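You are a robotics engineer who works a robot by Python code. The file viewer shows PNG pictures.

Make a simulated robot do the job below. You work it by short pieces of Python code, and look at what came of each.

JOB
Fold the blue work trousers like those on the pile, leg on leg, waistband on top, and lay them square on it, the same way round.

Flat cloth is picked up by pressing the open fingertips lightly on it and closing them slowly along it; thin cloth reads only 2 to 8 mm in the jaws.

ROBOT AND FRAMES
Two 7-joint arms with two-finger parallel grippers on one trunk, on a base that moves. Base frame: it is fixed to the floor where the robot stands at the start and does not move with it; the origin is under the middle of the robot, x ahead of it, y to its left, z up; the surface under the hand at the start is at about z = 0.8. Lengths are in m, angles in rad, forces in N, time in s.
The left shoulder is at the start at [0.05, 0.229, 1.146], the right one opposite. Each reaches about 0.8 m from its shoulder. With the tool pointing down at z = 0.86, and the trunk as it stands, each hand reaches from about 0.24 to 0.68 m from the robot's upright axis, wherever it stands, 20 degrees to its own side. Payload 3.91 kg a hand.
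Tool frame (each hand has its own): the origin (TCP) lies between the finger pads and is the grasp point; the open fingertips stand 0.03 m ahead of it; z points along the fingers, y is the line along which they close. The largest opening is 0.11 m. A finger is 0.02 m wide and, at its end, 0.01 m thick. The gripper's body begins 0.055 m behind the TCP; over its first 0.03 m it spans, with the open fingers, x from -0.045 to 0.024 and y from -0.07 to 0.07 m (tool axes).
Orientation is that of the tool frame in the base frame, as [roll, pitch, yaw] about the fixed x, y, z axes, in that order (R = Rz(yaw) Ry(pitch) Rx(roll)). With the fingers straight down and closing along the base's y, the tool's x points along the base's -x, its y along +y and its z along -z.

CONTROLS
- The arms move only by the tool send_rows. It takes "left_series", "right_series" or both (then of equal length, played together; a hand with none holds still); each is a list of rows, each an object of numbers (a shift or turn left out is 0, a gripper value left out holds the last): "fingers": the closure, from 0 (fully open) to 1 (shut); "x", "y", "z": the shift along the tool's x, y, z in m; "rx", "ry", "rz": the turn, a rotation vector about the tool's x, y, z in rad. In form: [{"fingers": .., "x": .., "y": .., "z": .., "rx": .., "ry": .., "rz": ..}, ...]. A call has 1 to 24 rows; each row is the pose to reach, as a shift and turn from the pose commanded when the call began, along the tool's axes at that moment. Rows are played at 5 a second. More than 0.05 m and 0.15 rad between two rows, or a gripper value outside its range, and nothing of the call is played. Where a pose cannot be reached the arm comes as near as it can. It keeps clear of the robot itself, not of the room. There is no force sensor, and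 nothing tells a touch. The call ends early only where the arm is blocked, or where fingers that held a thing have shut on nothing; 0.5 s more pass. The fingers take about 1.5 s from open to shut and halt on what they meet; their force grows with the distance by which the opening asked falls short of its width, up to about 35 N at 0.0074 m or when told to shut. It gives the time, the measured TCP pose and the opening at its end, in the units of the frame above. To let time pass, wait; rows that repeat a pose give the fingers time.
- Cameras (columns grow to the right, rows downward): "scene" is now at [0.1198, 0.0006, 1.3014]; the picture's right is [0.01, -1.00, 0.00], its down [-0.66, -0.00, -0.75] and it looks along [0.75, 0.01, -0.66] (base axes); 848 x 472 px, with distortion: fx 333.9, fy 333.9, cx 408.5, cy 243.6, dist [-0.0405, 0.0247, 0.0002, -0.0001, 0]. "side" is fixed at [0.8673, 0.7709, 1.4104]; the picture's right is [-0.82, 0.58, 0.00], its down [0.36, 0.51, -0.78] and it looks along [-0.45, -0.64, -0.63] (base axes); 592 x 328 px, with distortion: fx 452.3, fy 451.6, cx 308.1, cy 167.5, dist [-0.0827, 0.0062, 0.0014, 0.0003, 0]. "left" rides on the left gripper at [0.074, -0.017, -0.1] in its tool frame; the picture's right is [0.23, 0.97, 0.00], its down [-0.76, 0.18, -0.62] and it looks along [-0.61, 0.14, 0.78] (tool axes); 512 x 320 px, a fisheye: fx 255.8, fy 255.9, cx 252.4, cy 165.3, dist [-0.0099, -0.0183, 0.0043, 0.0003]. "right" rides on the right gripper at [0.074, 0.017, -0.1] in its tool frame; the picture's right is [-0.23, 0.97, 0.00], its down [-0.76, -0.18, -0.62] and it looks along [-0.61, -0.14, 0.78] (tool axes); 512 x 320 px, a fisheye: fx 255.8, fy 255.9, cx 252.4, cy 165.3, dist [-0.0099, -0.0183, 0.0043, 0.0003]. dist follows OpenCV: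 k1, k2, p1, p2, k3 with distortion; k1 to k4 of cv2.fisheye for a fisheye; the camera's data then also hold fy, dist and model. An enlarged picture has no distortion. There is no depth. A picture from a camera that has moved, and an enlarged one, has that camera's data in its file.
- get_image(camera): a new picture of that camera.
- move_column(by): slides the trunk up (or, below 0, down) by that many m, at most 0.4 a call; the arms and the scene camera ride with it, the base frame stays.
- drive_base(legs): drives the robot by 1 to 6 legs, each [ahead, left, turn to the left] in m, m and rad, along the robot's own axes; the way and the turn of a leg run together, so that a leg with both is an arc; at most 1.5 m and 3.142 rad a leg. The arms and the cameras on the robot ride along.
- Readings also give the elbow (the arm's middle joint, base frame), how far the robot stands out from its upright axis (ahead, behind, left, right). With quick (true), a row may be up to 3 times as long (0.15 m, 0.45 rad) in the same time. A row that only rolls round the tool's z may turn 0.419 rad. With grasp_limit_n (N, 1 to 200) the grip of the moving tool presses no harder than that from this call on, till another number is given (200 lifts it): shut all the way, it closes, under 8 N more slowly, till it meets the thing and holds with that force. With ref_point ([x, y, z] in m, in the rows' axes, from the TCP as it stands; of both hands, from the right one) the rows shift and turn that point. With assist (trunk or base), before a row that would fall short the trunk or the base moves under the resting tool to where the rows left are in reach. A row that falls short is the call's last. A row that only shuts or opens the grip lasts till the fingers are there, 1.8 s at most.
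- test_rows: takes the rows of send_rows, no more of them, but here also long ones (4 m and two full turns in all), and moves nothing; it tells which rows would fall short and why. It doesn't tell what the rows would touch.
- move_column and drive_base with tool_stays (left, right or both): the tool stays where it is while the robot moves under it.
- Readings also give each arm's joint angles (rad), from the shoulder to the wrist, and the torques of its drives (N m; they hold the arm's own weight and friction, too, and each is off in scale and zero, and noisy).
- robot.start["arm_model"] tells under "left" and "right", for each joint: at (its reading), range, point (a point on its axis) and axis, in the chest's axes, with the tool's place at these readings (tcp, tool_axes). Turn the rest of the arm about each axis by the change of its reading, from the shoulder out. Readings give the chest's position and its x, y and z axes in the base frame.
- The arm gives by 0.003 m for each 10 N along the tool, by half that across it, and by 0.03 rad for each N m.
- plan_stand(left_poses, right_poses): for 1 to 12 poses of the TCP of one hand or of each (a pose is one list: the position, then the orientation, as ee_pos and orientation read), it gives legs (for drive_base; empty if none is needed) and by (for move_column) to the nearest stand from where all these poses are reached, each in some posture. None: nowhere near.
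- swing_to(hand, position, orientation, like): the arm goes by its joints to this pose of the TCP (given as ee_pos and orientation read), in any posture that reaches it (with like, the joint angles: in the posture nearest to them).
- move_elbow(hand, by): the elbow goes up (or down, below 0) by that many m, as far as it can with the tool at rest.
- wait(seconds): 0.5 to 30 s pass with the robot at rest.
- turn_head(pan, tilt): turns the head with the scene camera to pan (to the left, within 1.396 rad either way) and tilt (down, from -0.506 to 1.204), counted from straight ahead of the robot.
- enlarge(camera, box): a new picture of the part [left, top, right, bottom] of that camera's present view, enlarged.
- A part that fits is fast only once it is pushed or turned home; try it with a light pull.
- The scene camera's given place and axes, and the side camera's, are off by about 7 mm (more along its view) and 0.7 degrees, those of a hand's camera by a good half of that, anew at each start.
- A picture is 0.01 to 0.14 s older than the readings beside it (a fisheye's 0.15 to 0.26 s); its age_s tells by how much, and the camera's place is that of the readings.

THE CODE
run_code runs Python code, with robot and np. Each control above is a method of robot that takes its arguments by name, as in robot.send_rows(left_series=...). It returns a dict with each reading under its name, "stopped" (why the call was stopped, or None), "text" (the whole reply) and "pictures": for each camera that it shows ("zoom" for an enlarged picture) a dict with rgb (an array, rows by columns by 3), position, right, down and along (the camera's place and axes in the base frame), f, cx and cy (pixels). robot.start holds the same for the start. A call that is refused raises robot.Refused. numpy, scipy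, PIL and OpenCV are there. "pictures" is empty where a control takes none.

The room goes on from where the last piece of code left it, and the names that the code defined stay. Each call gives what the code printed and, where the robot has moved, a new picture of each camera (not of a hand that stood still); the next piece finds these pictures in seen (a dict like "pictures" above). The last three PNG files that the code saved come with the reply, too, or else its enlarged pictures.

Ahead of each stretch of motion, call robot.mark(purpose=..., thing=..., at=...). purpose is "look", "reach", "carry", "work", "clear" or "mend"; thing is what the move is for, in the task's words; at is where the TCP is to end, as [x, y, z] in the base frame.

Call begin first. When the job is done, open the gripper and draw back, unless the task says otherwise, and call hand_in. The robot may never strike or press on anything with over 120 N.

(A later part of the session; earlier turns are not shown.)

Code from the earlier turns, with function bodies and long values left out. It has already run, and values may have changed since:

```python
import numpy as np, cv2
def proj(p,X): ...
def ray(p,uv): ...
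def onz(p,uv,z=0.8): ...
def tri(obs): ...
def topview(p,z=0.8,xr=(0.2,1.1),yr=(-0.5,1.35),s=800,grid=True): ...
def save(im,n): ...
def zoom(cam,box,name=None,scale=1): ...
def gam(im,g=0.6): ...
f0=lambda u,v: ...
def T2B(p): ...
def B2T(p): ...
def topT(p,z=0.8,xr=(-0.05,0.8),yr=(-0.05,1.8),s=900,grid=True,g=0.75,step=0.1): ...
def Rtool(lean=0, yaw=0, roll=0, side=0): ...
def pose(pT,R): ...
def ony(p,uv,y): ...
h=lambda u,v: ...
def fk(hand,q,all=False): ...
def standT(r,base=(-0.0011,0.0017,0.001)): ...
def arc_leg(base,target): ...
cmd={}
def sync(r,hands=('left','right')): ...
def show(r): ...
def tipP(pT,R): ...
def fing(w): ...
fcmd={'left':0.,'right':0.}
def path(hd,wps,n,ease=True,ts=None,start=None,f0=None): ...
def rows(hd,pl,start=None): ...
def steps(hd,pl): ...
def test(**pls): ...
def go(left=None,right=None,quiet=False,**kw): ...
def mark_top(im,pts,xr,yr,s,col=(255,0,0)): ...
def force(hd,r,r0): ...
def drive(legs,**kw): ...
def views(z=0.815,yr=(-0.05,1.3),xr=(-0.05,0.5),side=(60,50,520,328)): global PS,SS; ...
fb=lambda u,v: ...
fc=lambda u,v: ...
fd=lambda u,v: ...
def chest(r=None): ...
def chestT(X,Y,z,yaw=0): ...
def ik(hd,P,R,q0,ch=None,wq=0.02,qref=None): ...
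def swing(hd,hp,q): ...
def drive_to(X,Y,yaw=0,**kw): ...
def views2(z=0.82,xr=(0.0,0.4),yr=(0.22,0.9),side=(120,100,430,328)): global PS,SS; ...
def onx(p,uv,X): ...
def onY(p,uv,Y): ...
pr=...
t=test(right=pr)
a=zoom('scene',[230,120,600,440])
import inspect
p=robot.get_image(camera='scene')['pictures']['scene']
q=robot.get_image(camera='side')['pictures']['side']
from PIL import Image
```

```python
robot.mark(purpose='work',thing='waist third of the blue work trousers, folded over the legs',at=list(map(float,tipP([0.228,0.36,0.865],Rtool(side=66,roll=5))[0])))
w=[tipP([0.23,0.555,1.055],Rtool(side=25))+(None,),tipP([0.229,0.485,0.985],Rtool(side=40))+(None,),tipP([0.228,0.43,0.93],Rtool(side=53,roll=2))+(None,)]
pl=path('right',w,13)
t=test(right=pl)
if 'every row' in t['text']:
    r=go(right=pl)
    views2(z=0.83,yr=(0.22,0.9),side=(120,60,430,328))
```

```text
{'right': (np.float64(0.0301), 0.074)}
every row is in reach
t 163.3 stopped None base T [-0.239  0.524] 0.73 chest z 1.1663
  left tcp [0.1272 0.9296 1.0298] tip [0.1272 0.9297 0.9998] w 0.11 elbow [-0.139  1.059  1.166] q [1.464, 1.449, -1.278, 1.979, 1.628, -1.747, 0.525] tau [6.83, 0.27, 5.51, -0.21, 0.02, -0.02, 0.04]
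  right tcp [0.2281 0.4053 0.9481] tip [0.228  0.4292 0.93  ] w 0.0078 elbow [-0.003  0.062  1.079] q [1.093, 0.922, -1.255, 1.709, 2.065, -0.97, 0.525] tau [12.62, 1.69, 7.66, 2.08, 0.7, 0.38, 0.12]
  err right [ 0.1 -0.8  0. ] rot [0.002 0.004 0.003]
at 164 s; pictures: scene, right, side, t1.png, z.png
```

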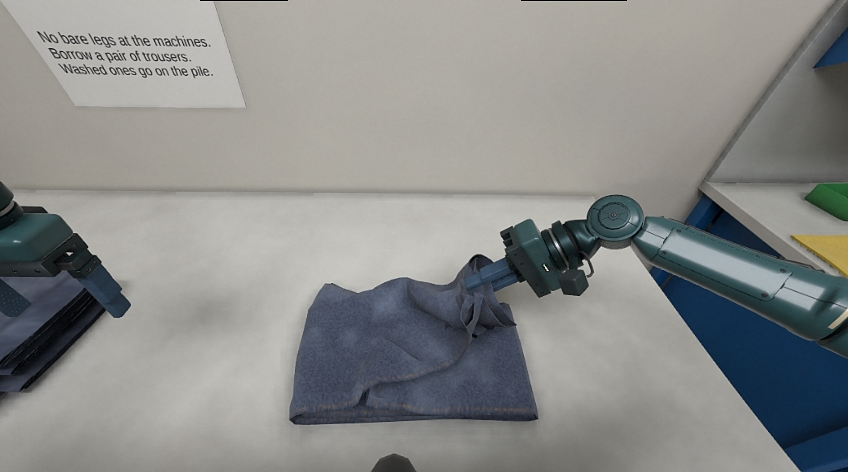

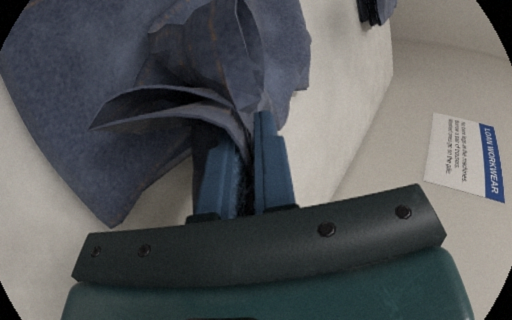

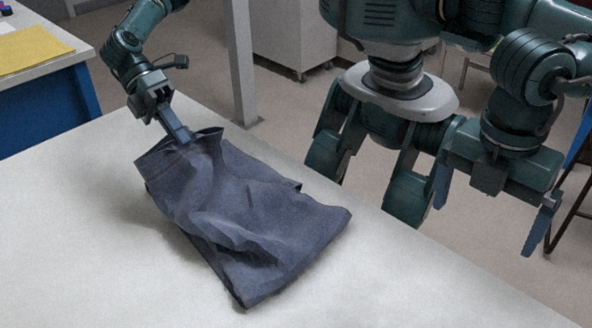

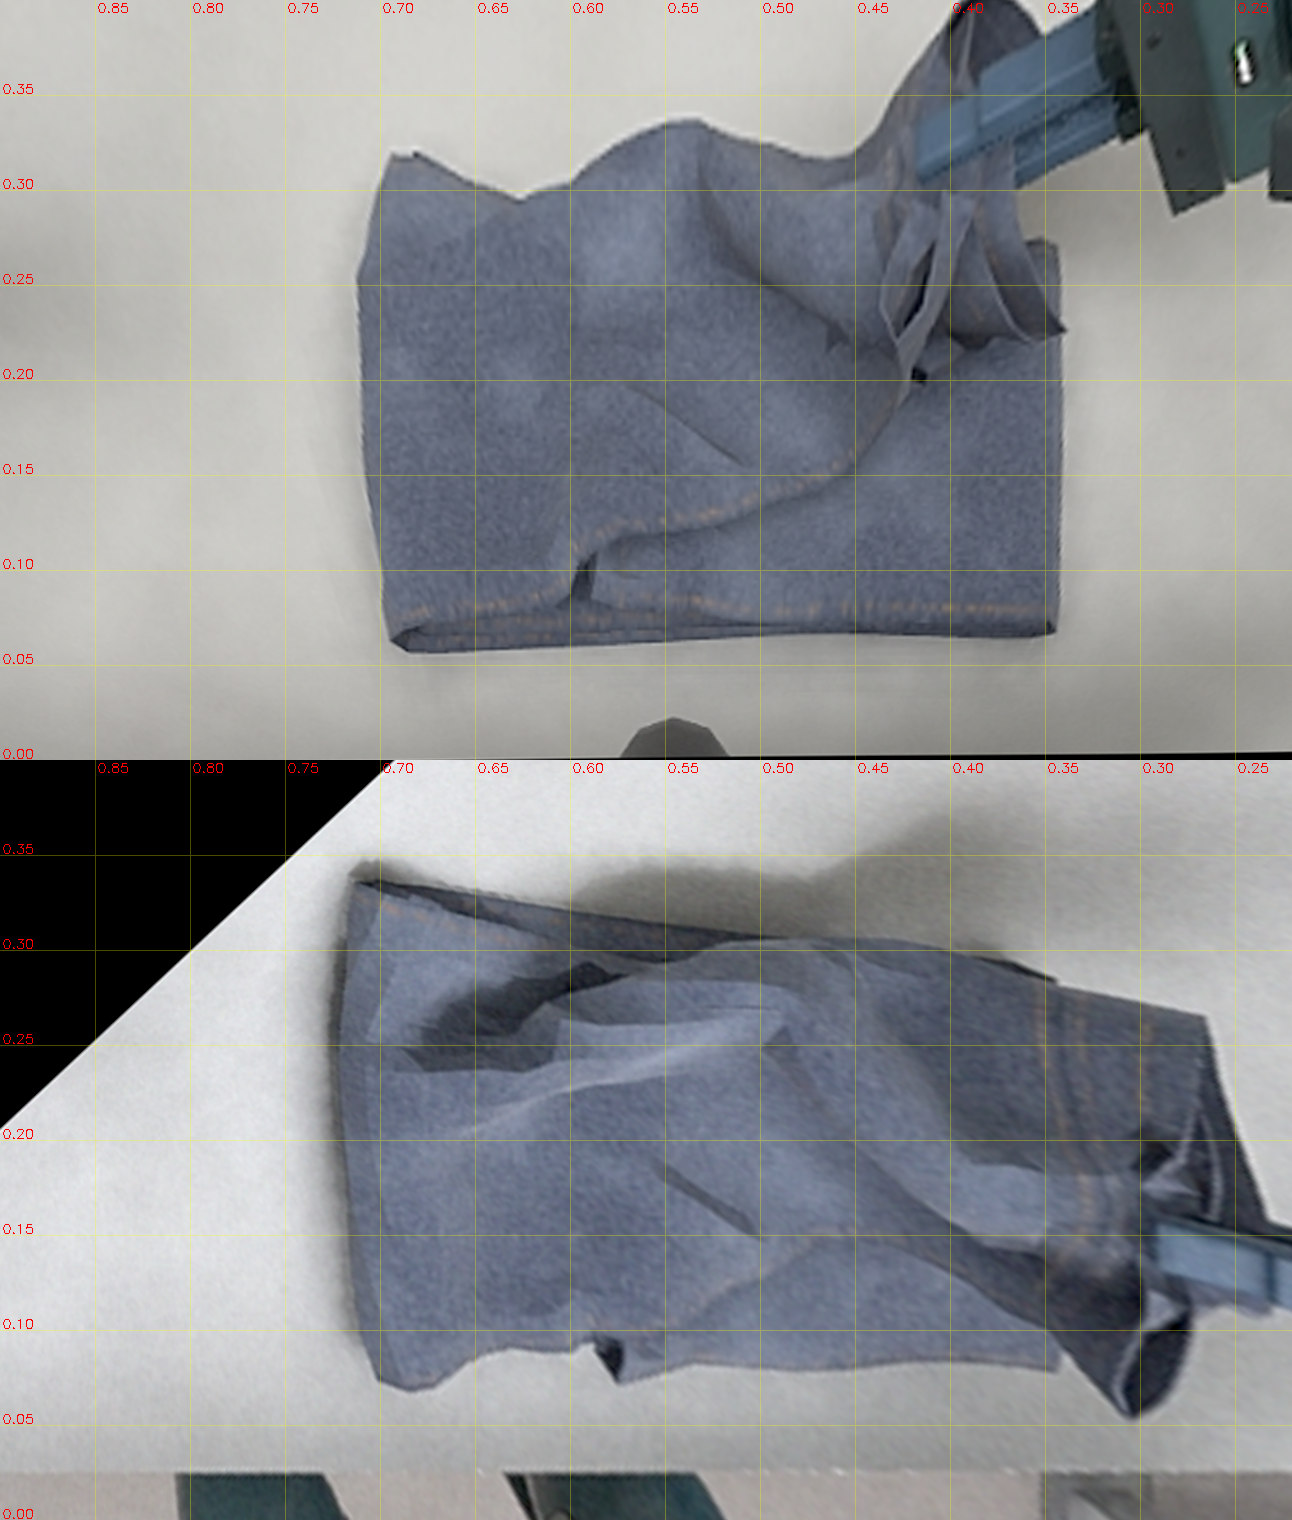

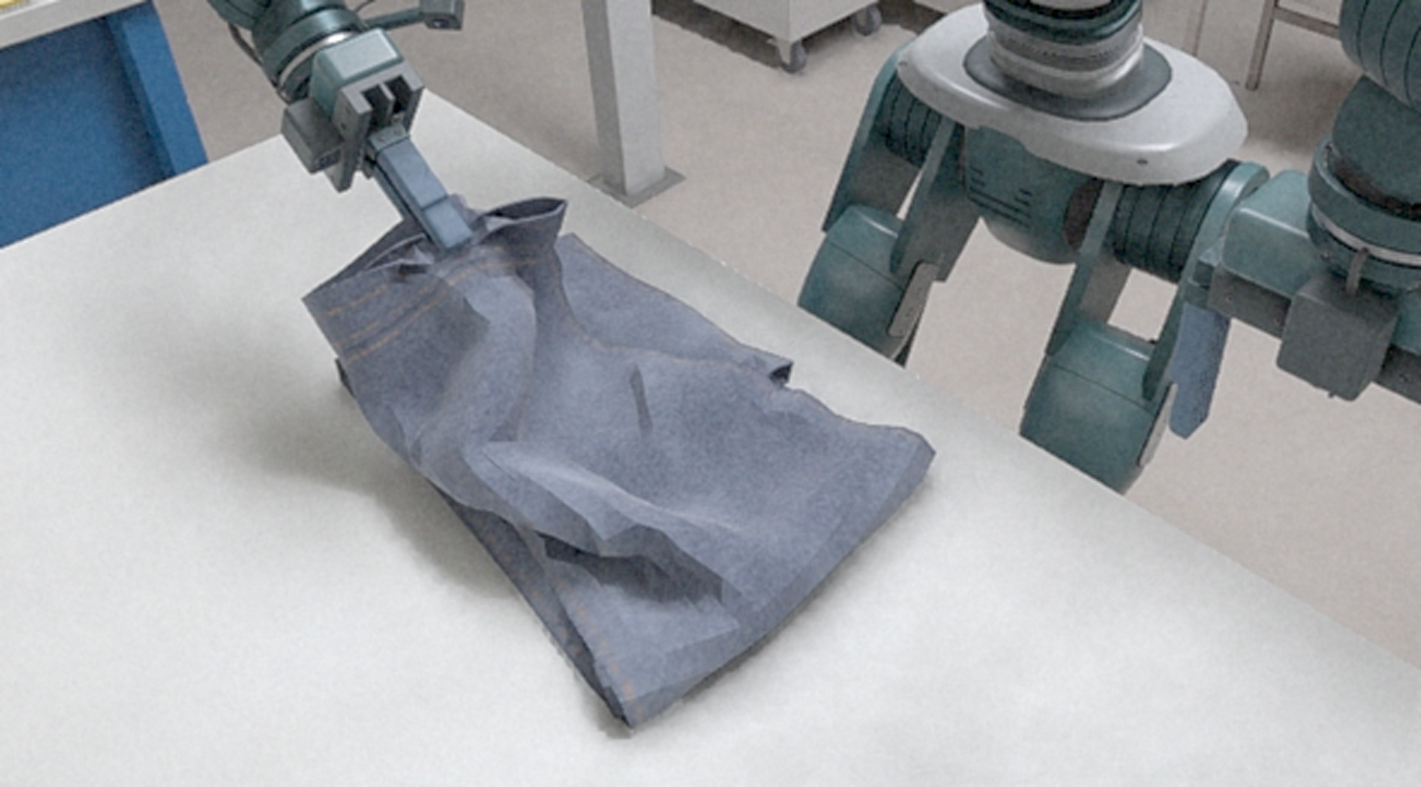

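```python
w=[tipP([0.229,0.39,0.892],Rtool(side=61,roll=4))+(None,),tipP([0.23,0.355,0.865],Rtool(side=66,roll=5))+(None,)]
pl=path('right',w,7)
t=test(right=pl)
if 'every row' in t['text']:
    r=go(right=pl)
    views2(z=0.83,yr=(0.22,0.9),side=(120,60,430,328))
```

```text
{'right': (np.float64(0.0197), 0.046)}
every row is in reach
t 165.5 stopped None base T [-0.239  0.524] 0.73 chest z 1.1675
  left tcp [0.1272 0.9298 1.0297] tip [0.1273 0.9299 0.9997] w 0.11 elbow [-0.139  1.059  1.167] q [1.463, 1.449, -1.279, 1.979, 1.627, -1.744, 0.524] tau [6.96, 0.46, 5.33, -0.25, 0.01, -0.01, 0.04]
  right tcp [0.2291 0.3277 0.8768] tip [0.229  0.3552 0.8647] w 0.0078 elbow [-0.04   0.053  1.039] q [0.799, 0.958, -1.121, 1.415, 2.417, -1.089, -0.005] tau [11.31, 5.67, 7.23, 2.53, 0.86, -0.1, 0.06]
  err right [-0.9  0.2 -0.4] rot [-0.003  0.003 -0.003]
at 166 s; pictures: scene, right, side, t1.png, z.png
```

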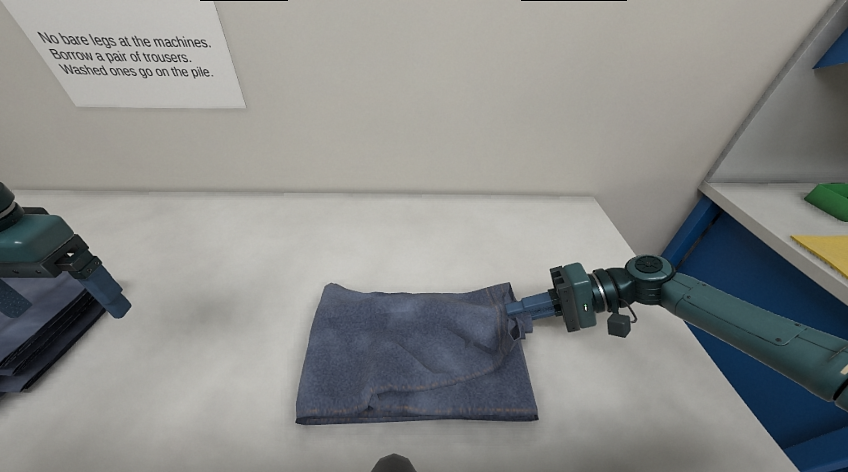

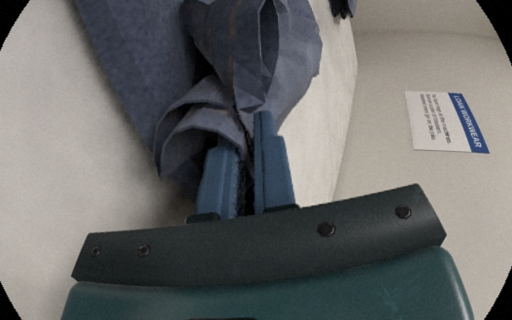

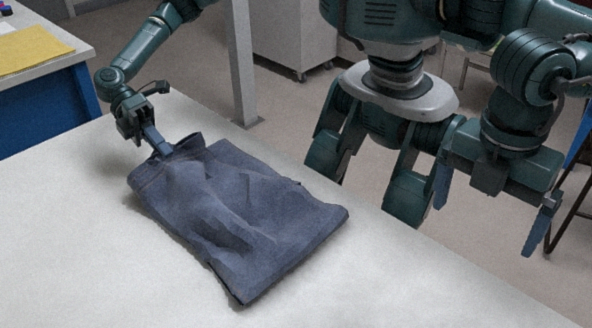

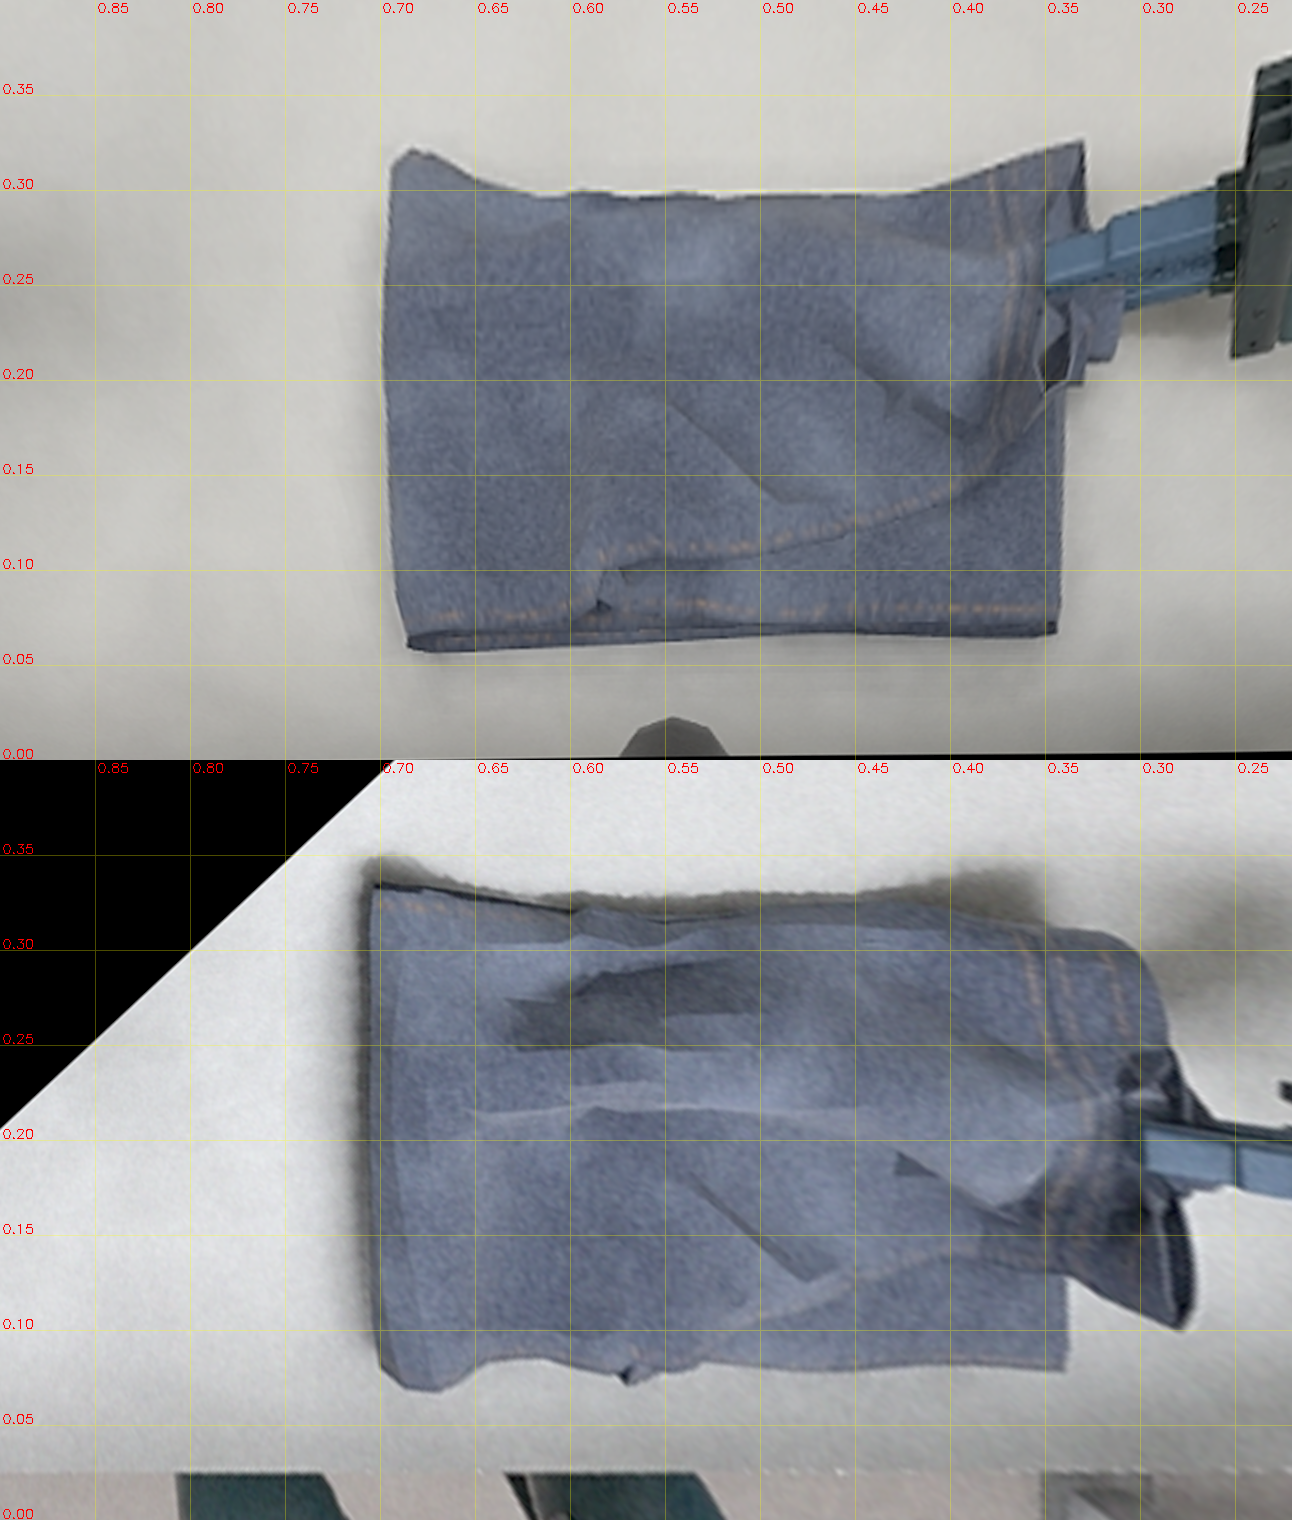

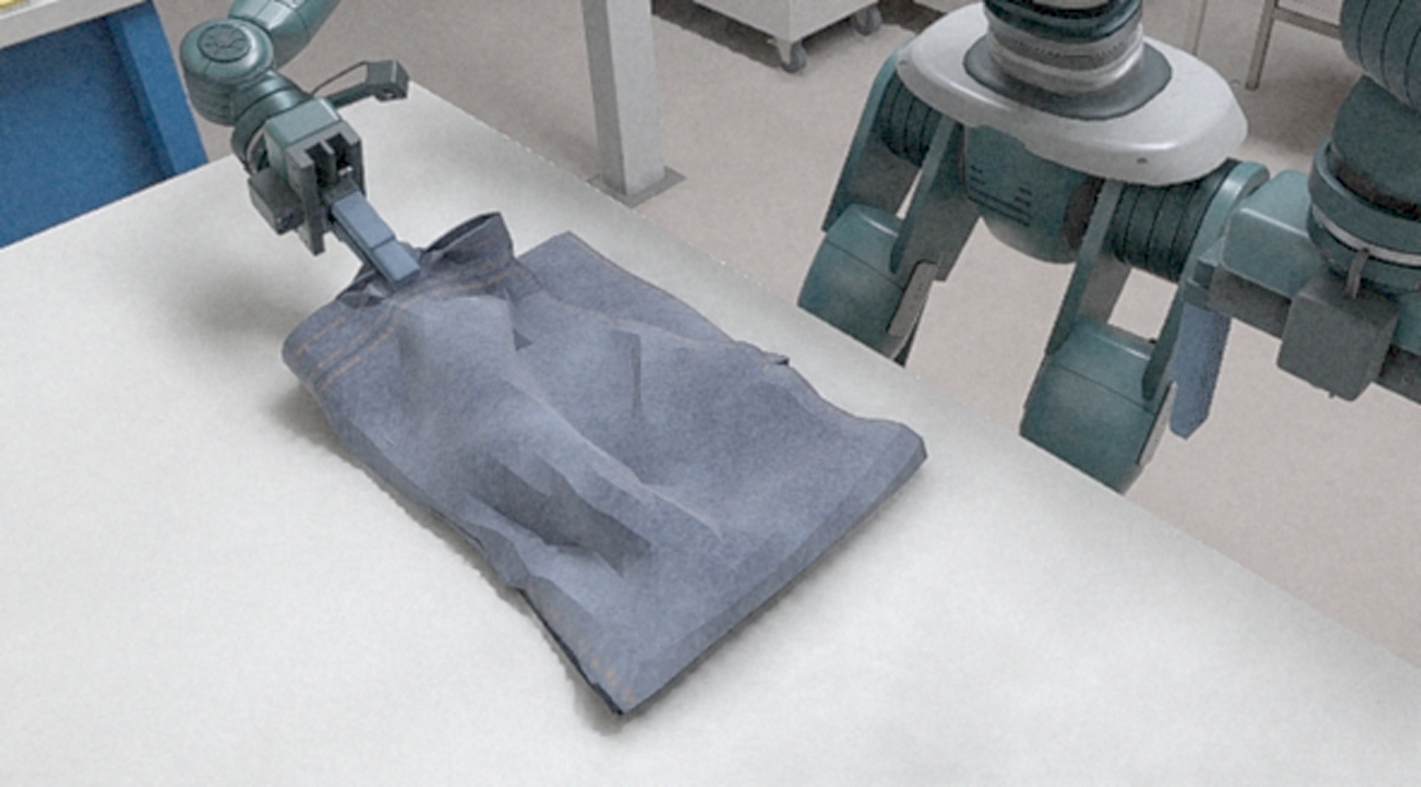

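```python
R66=Rtool(side=66,roll=3)
pl=path('right',[tipP([0.232,0.342,0.85],R66)+(None,)],4)
t=test(right=pl)
if 'every row' in t['text']:
    r=go(right=pl)
    robot.mark(purpose='clear',thing='waistband of the blue work trousers',at=list(map(float,tipP([0.215,0.265,0.875],Rtool(side=62))[0])))
    a=[(cmd['right'][0],cmd['right'][1],fing(0.035))]
    b=path('right',[tipP([0.228,0.305,0.856],R66)+(fing(0.04),),tipP([0.215,0.265,0.875],Rtool(side=62))+(fing(0.06),)],7,f0=fing(0.035))
    t=test(right=a+b)
    if 'every row' in t['text']:
        r=go(right=a+b)
    views2(z=0.83,yr=(0.22,0.9),side=(120,60,430,328))
```

```text
{'right': (np.float64(0.0061), 0.011)}
every row is in reach
t 167.5 stopped None base T [-0.239  0.524] 0.73 chest z 1.1675
  left tcp [0.1272 0.9297 1.0298] tip [0.1272 0.9298 0.9998] w 0.11 elbow [-0.139  1.059  1.167] q [1.463, 1.449, -1.279, 1.979, 1.627, -1.744, 0.524] tau [6.66, 0.64, 5.47, -0.23, 0.02, -0.01, 0.02]
  right tcp [0.2314 0.3151 0.8623] tip [0.2314 0.3425 0.8501] w 0.0078 elbow [-0.041  0.057  1.033] q [0.773, 0.944, -1.105, 1.351, 2.419, -1.124, -0.087] tau [11.24, 6.11, 6.66, 2.09, 0.67, -0.02, 0.12]
  err right [-0.6  0.5  0.1] rot [-0.     0.001  0.001]
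{'right': (np.float64(0.0151), 0.028)}
every row is in reach
t 170.5 stopped None base T [-0.239  0.524] 0.73 chest z 1.1673
  left tcp [0.1271 0.9296 1.0299] tip [0.1271 0.9298 0.9999] w 0.11 elbow [-0.139  1.059  1.167] q [1.463, 1.449, -1.279, 1.979, 1.627, -1.744, 0.524] tau [7.28, 0.31, 5.55, -0.2, 0.0, -0.03, 0.03]
  right tcp [0.2144 0.2385 0.8896] tip [0.2144 0.2649 0.8755] w 0.0598 elbow [-0.069  0.026  1.068] q [0.798, 1.117, -1.089, 1.374, 2.438, -1.243, -0.15] tau [10.6, 6.02, 6.56, 1.7, 0.79, -0.01, 0.12]
  err right [-0.6 -0.   0.5] rot [ 0.002 -0.     0.003]
at 170 s; pictures: scene, right, side, t1.png, z.png
```

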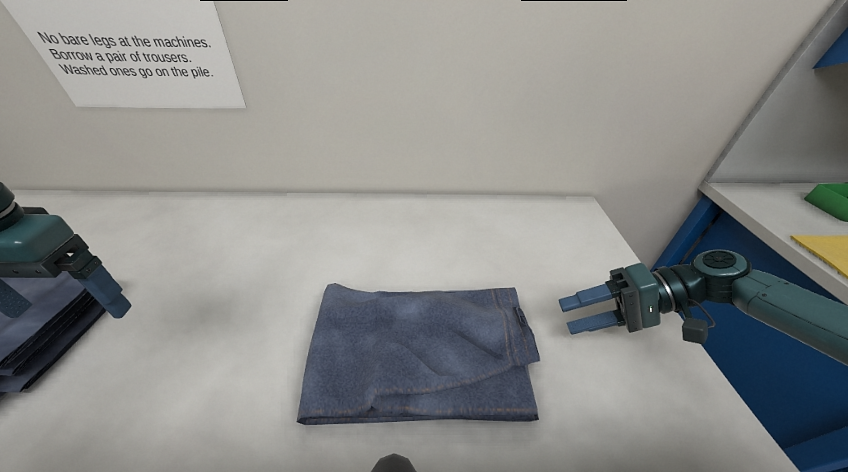

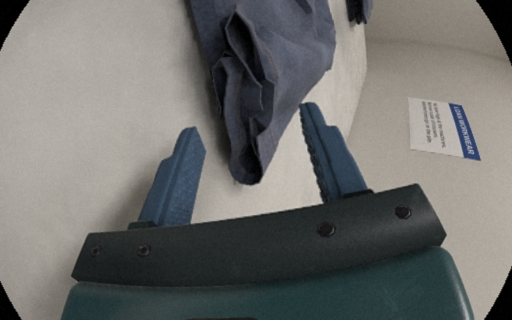

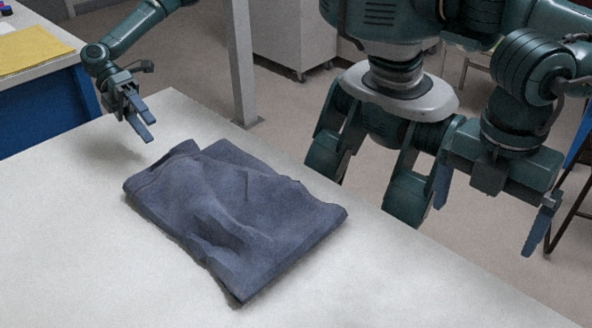

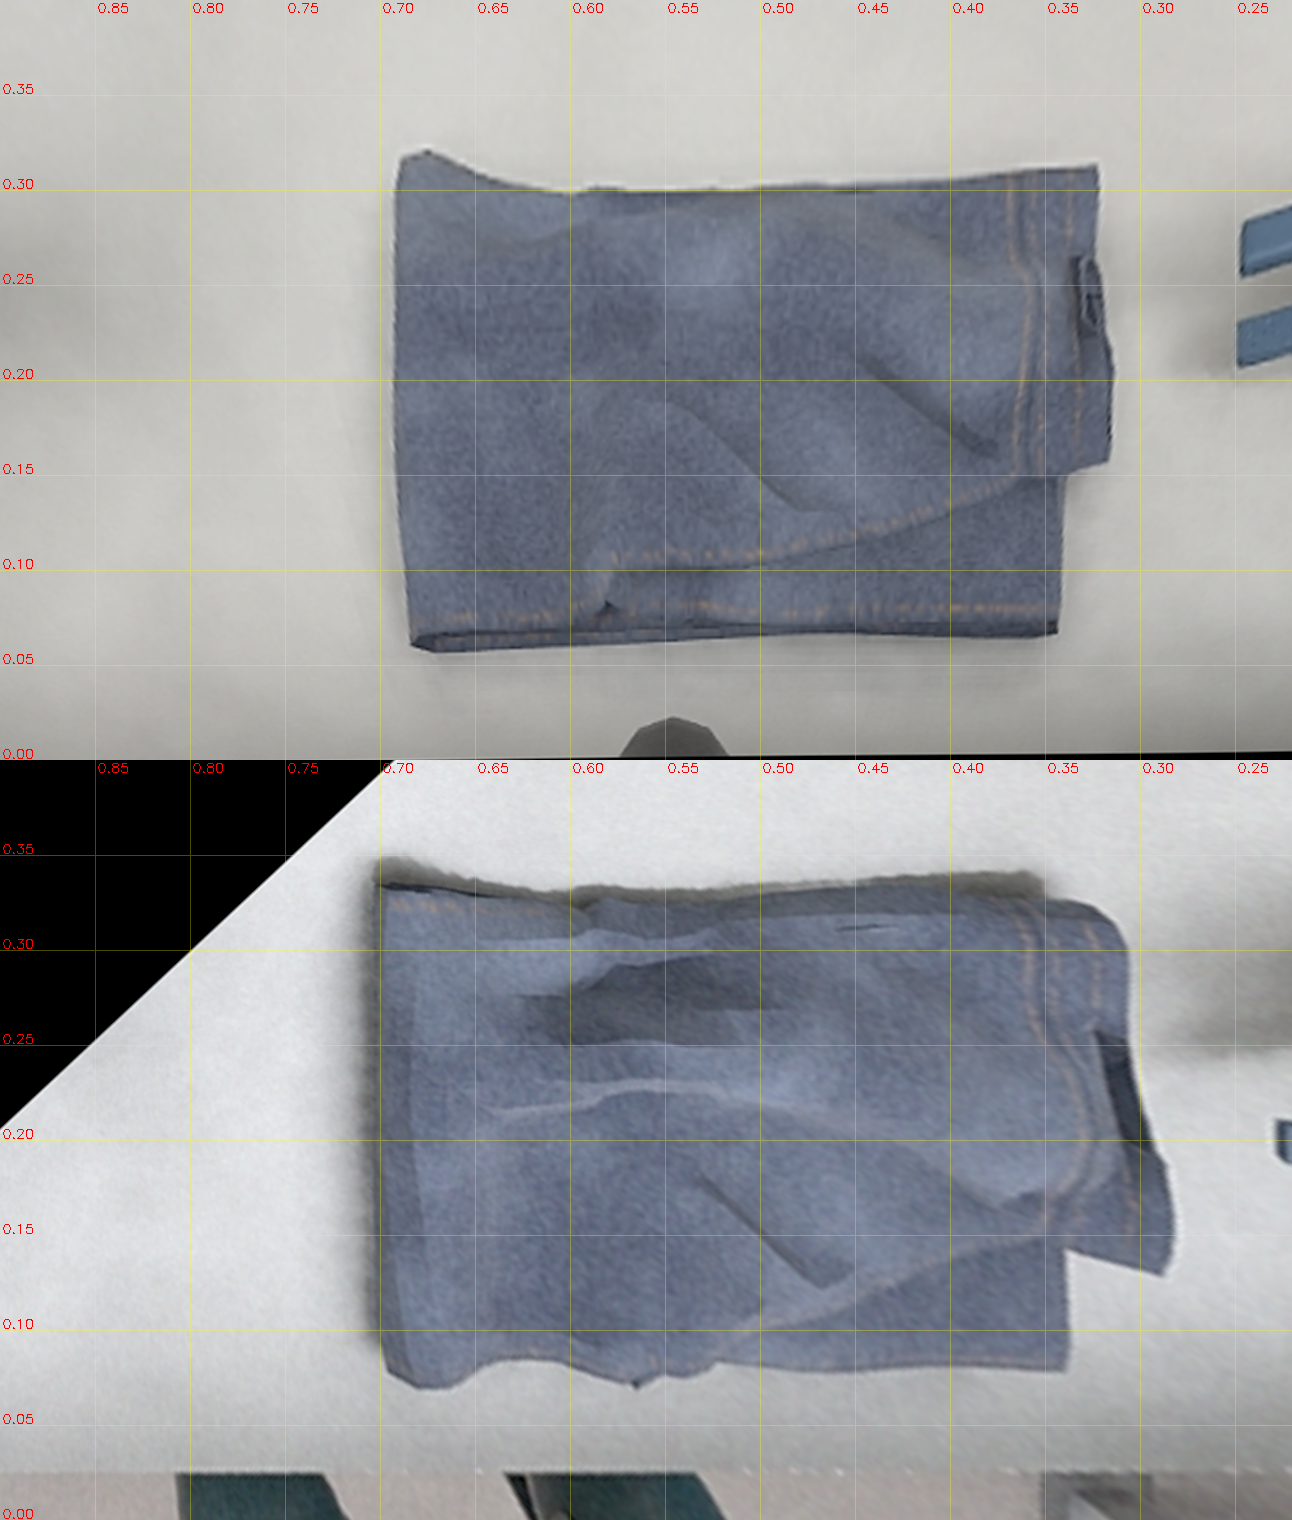

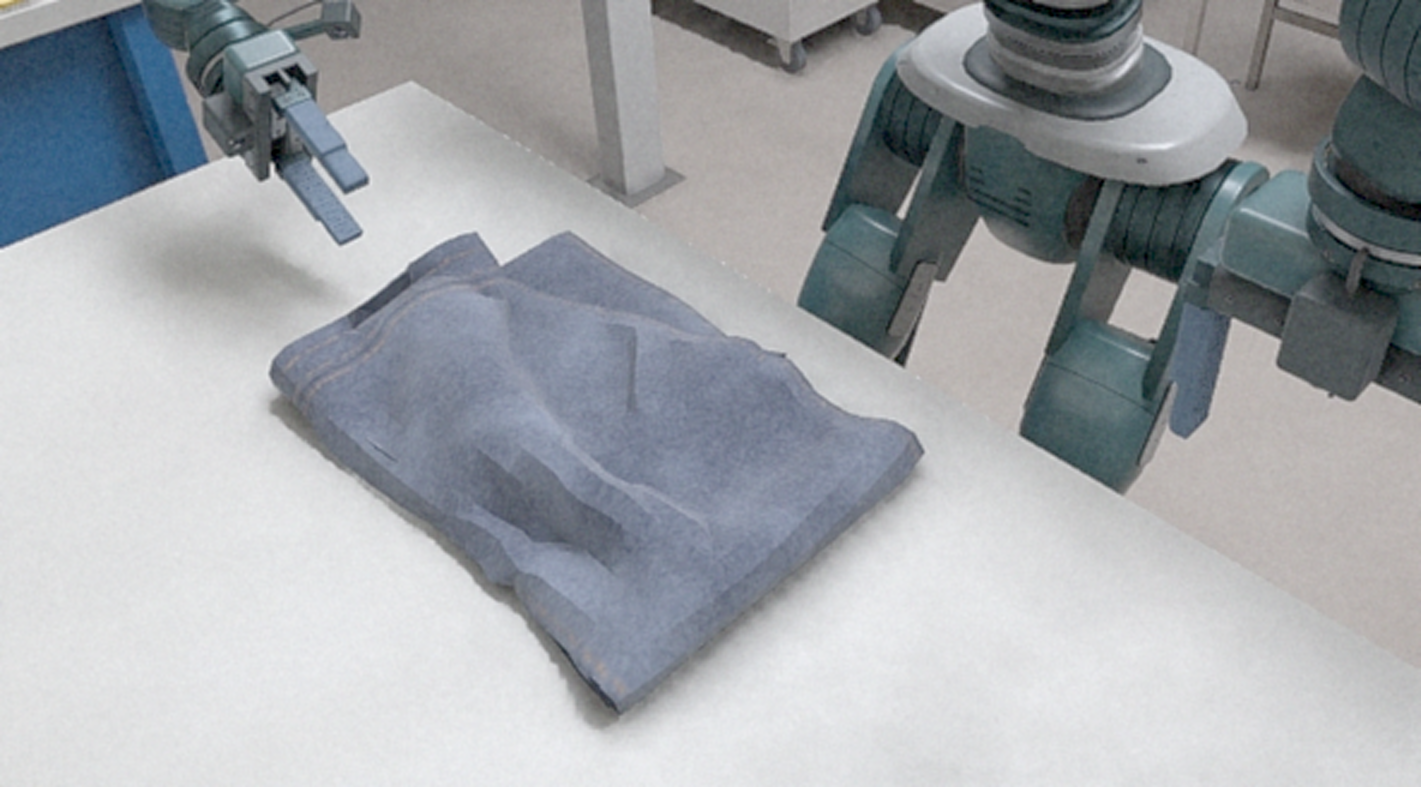

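```python
ZR=zoom('right',[150,0,380,200]); save(cv2.resize(gam(ZR['rgb'],0.6),None,fx=2,fy=2,interpolation=cv2.INTER_CUBIC),'a.png')
ZS=zoom('scene',[280,260,560,440]); save(cv2.resize(gam(ZS['rgb'],0.6),None,fx=1.6,fy=1.6,interpolation=cv2.INTER_CUBIC),'b.png')
ZD=zoom('side',[110,120,360,320]); save(cv2.resize(gam(ZD['rgb'],0.6),None,fx=2.2,fy=2.2,interpolation=cv2.INTER_CUBIC),'c.png')
print(ZR['rgb'].shape,ZS['rgb'].shape,ZD['rgb'].shape, B2T(ZR['position']))
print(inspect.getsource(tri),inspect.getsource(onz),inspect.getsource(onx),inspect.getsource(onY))
```

```text
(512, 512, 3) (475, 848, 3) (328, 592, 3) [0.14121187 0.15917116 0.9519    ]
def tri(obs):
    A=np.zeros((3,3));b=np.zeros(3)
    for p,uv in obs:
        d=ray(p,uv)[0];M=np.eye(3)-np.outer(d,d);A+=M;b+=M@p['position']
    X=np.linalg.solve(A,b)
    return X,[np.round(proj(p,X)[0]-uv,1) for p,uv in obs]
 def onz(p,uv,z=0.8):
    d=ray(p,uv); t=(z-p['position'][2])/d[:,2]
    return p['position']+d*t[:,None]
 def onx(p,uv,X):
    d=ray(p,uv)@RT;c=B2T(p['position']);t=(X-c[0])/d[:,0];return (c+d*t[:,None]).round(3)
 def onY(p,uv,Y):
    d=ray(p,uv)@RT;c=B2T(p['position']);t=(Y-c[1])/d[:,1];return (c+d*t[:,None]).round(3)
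at 170 s; pictures: a.png, b.png, c.png
```

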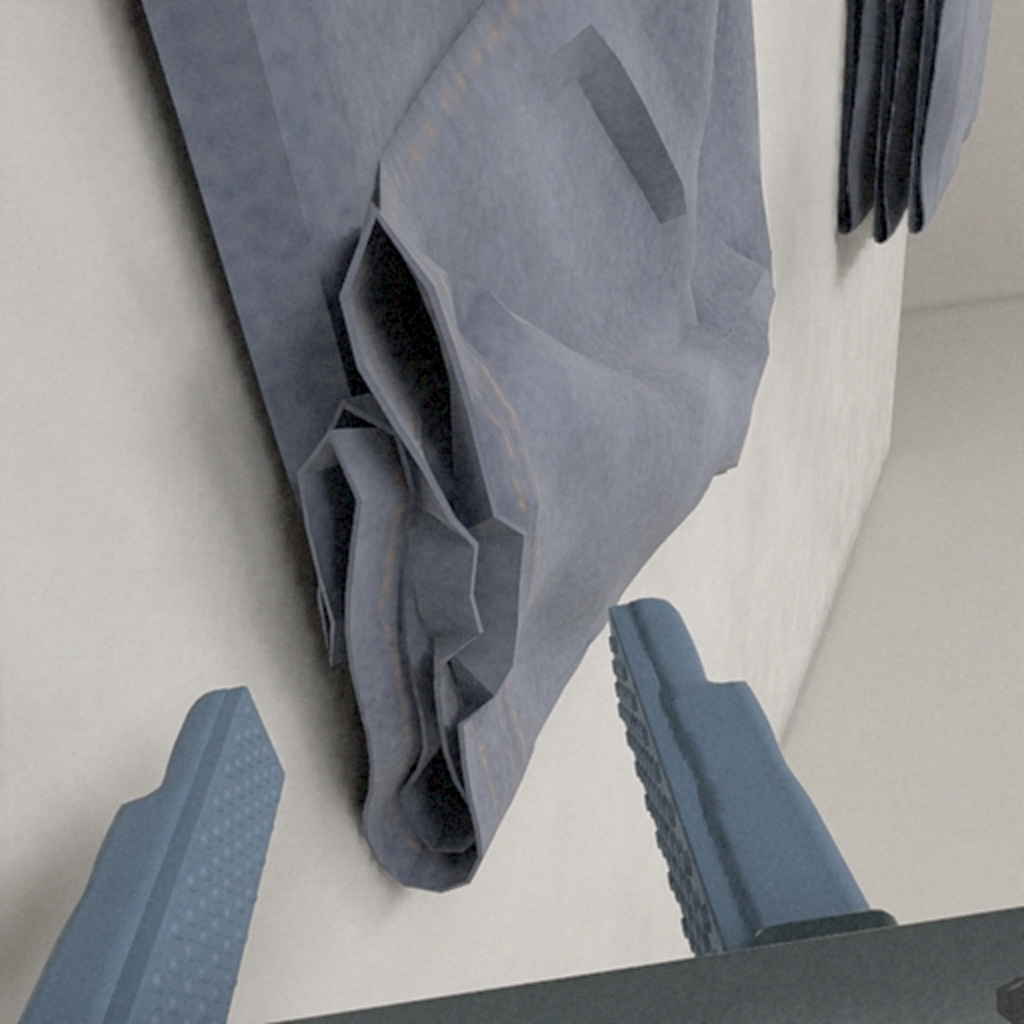

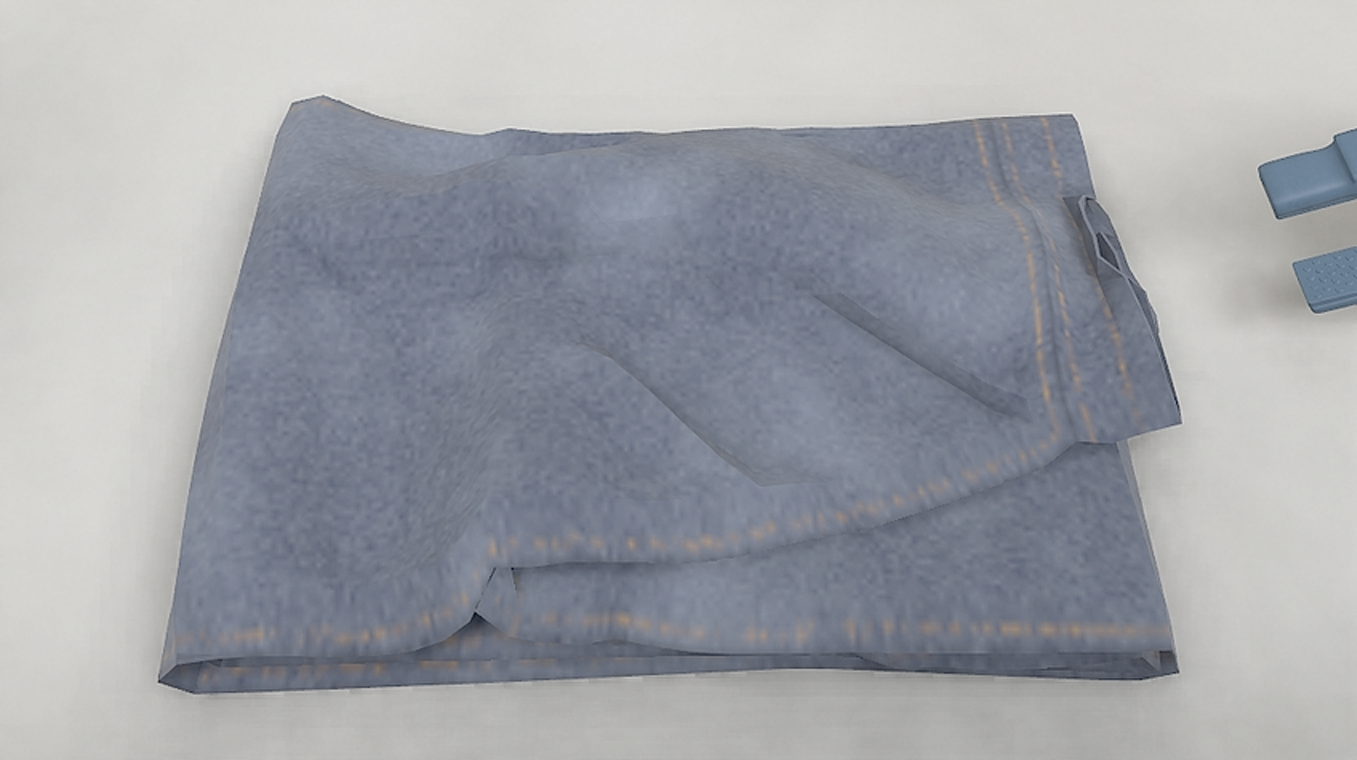

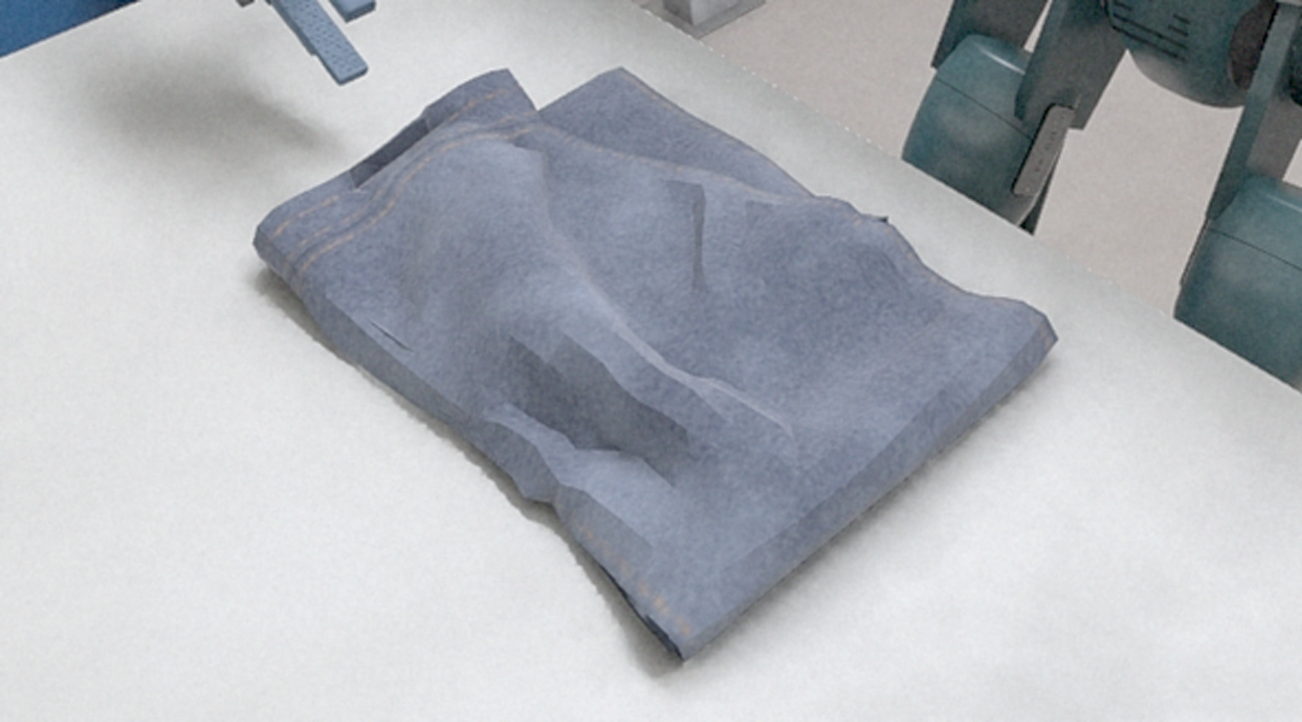

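```python
def a(u,v): return np.array([[u/2,v/2]])
def b(u,v): return np.array([[u/1.6,v/1.6]])
def c(u,v): return np.array([[u/2.2,v/2.2]])
for n,uv in dict(top_near=(376,205),low_near=(345,405),low2=(330,435),low3=(300,480),low4=(333,660),low5=(345,600),farbot=(368,830),far=(440,888),fartop=(478,860),topmid=(525,535),tm2=(515,670)).items():
    print(n,onY(ZR,a(*uv),0.315),onY(ZR,a(*uv),0.33))
X,e=tri([(ZR,a(376,205)[0]),(ZS,b(1181,423)[0]),(ZD,c(508,70)[0])]);print('waist near corner',B2T(X),e)
X,e=tri([(ZR,a(595,28)[0]),(ZS,b(1025,405)[0])]);print('pocket',B2T(X),e)
X,e=tri([(ZR,a(595,28)[0]),(ZS,b(765,485)[0]),(ZD,c(690,183)[0])]);print('pocket2',B2T(X),e)
X,e=tri([(ZS,b(590,345)[0]),(ZD,c(700,290)[0])]);print('pocket2 end',B2T(X),e)
print('ridge',[onx(ZR,a(772,290),x) for x in (0.23,0.25,0.27)])
print('ridge',[onx(ZS,b(680,137),x) for x in (0.23,0.25,0.27)])
print('ridge',[onx(ZD,c(570,300),x) for x in (0.23,0.25,0.27)])
X,e=tri([(ZS,b(1178,672)[0]),(ZD,c(620,68)[0])]);print('right near corner',B2T(X),e)
X,e=tri([(ZS,b(160,682)[0]),(ZD,c(1056,340)[0])]);print('left near corner',B2T(X),e)
X,e=tri([(ZS,b(292,105)[0]),(ZD,c(690,640)[0])]);print('left far corner',B2T(X),e)
```

```text
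top_near [[0.149 0.315 0.853]] [[0.149 0.33  0.844]]
low_near [[0.18  0.315 0.835]] [[0.184 0.33  0.824]]
low2 [[0.185 0.315 0.829]] [[0.19  0.33  0.817]]
low3 [[0.194 0.315 0.817]] [[0.199 0.33  0.804]]
low4 [[0.241 0.315 0.808]] [[0.25  0.33  0.794]]
low5 [[0.224 0.315 0.819]] [[0.232 0.33  0.806]]
farbot [[0.302 0.315 0.799]] [[0.317 0.33  0.784]]
far [[0.322 0.315 0.819]] [[0.339 0.33  0.806]]
fartop [[0.306 0.315 0.836]] [[0.322 0.33  0.825]]
topmid [[0.209 0.315 0.87 ]] [[0.215 0.33  0.862]]
tm2 [[0.241 0.315 0.861]] [[0.25  0.33  0.853]]
waist near corner [0.14712797 0.32239009 0.84987833] [array([ 1.9, -7.5]), array([ 3.3, -2.5]), array([0.1, 2.1])]
pocket [0.13611463 0.38678734 0.87048878] [array([5.4, 8.9]), array([1.8, 6.7])]
pocket2 [0.12955288 0.47448672 0.83694239] [array([ 0.8, -0.6]), array([ 5.7, -4.6]), array([3. , 1.5])]
pocket2 end [0.18450946 0.5426954  0.83720021] [array([ 1.4, -1.2]), array([1. , 0.4])]
ridge [array([[0.23 , 0.618, 0.853]]), array([[0.25 , 0.722, 0.831]]), array([[0.27 , 0.825, 0.809]])]
ridge [array([[0.23 , 0.509, 0.909]]), array([[0.25 , 0.508, 0.885]]), array([[0.27 , 0.507, 0.862]])]
ridge [array([[0.23 , 0.487, 0.826]]), array([[0.25 , 0.521, 0.862]]), array([[0.27 , 0.556, 0.898]])]
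right near corner [0.07244813 0.33665874 0.82119774] [array([ 4.9, -5. ]), array([2.4, 1.3])]
left near corner [0.06618703 0.68776378 0.81355698] [array([ 0.9, -0.7]), array([0.4, 0.1])]
left far corner [0.32253763 0.69145871 0.82043718] [array([-0.4,  0.2]), array([-0.3, -0. ])]
at 170 s; pictures: none, as the robot has not moved
```

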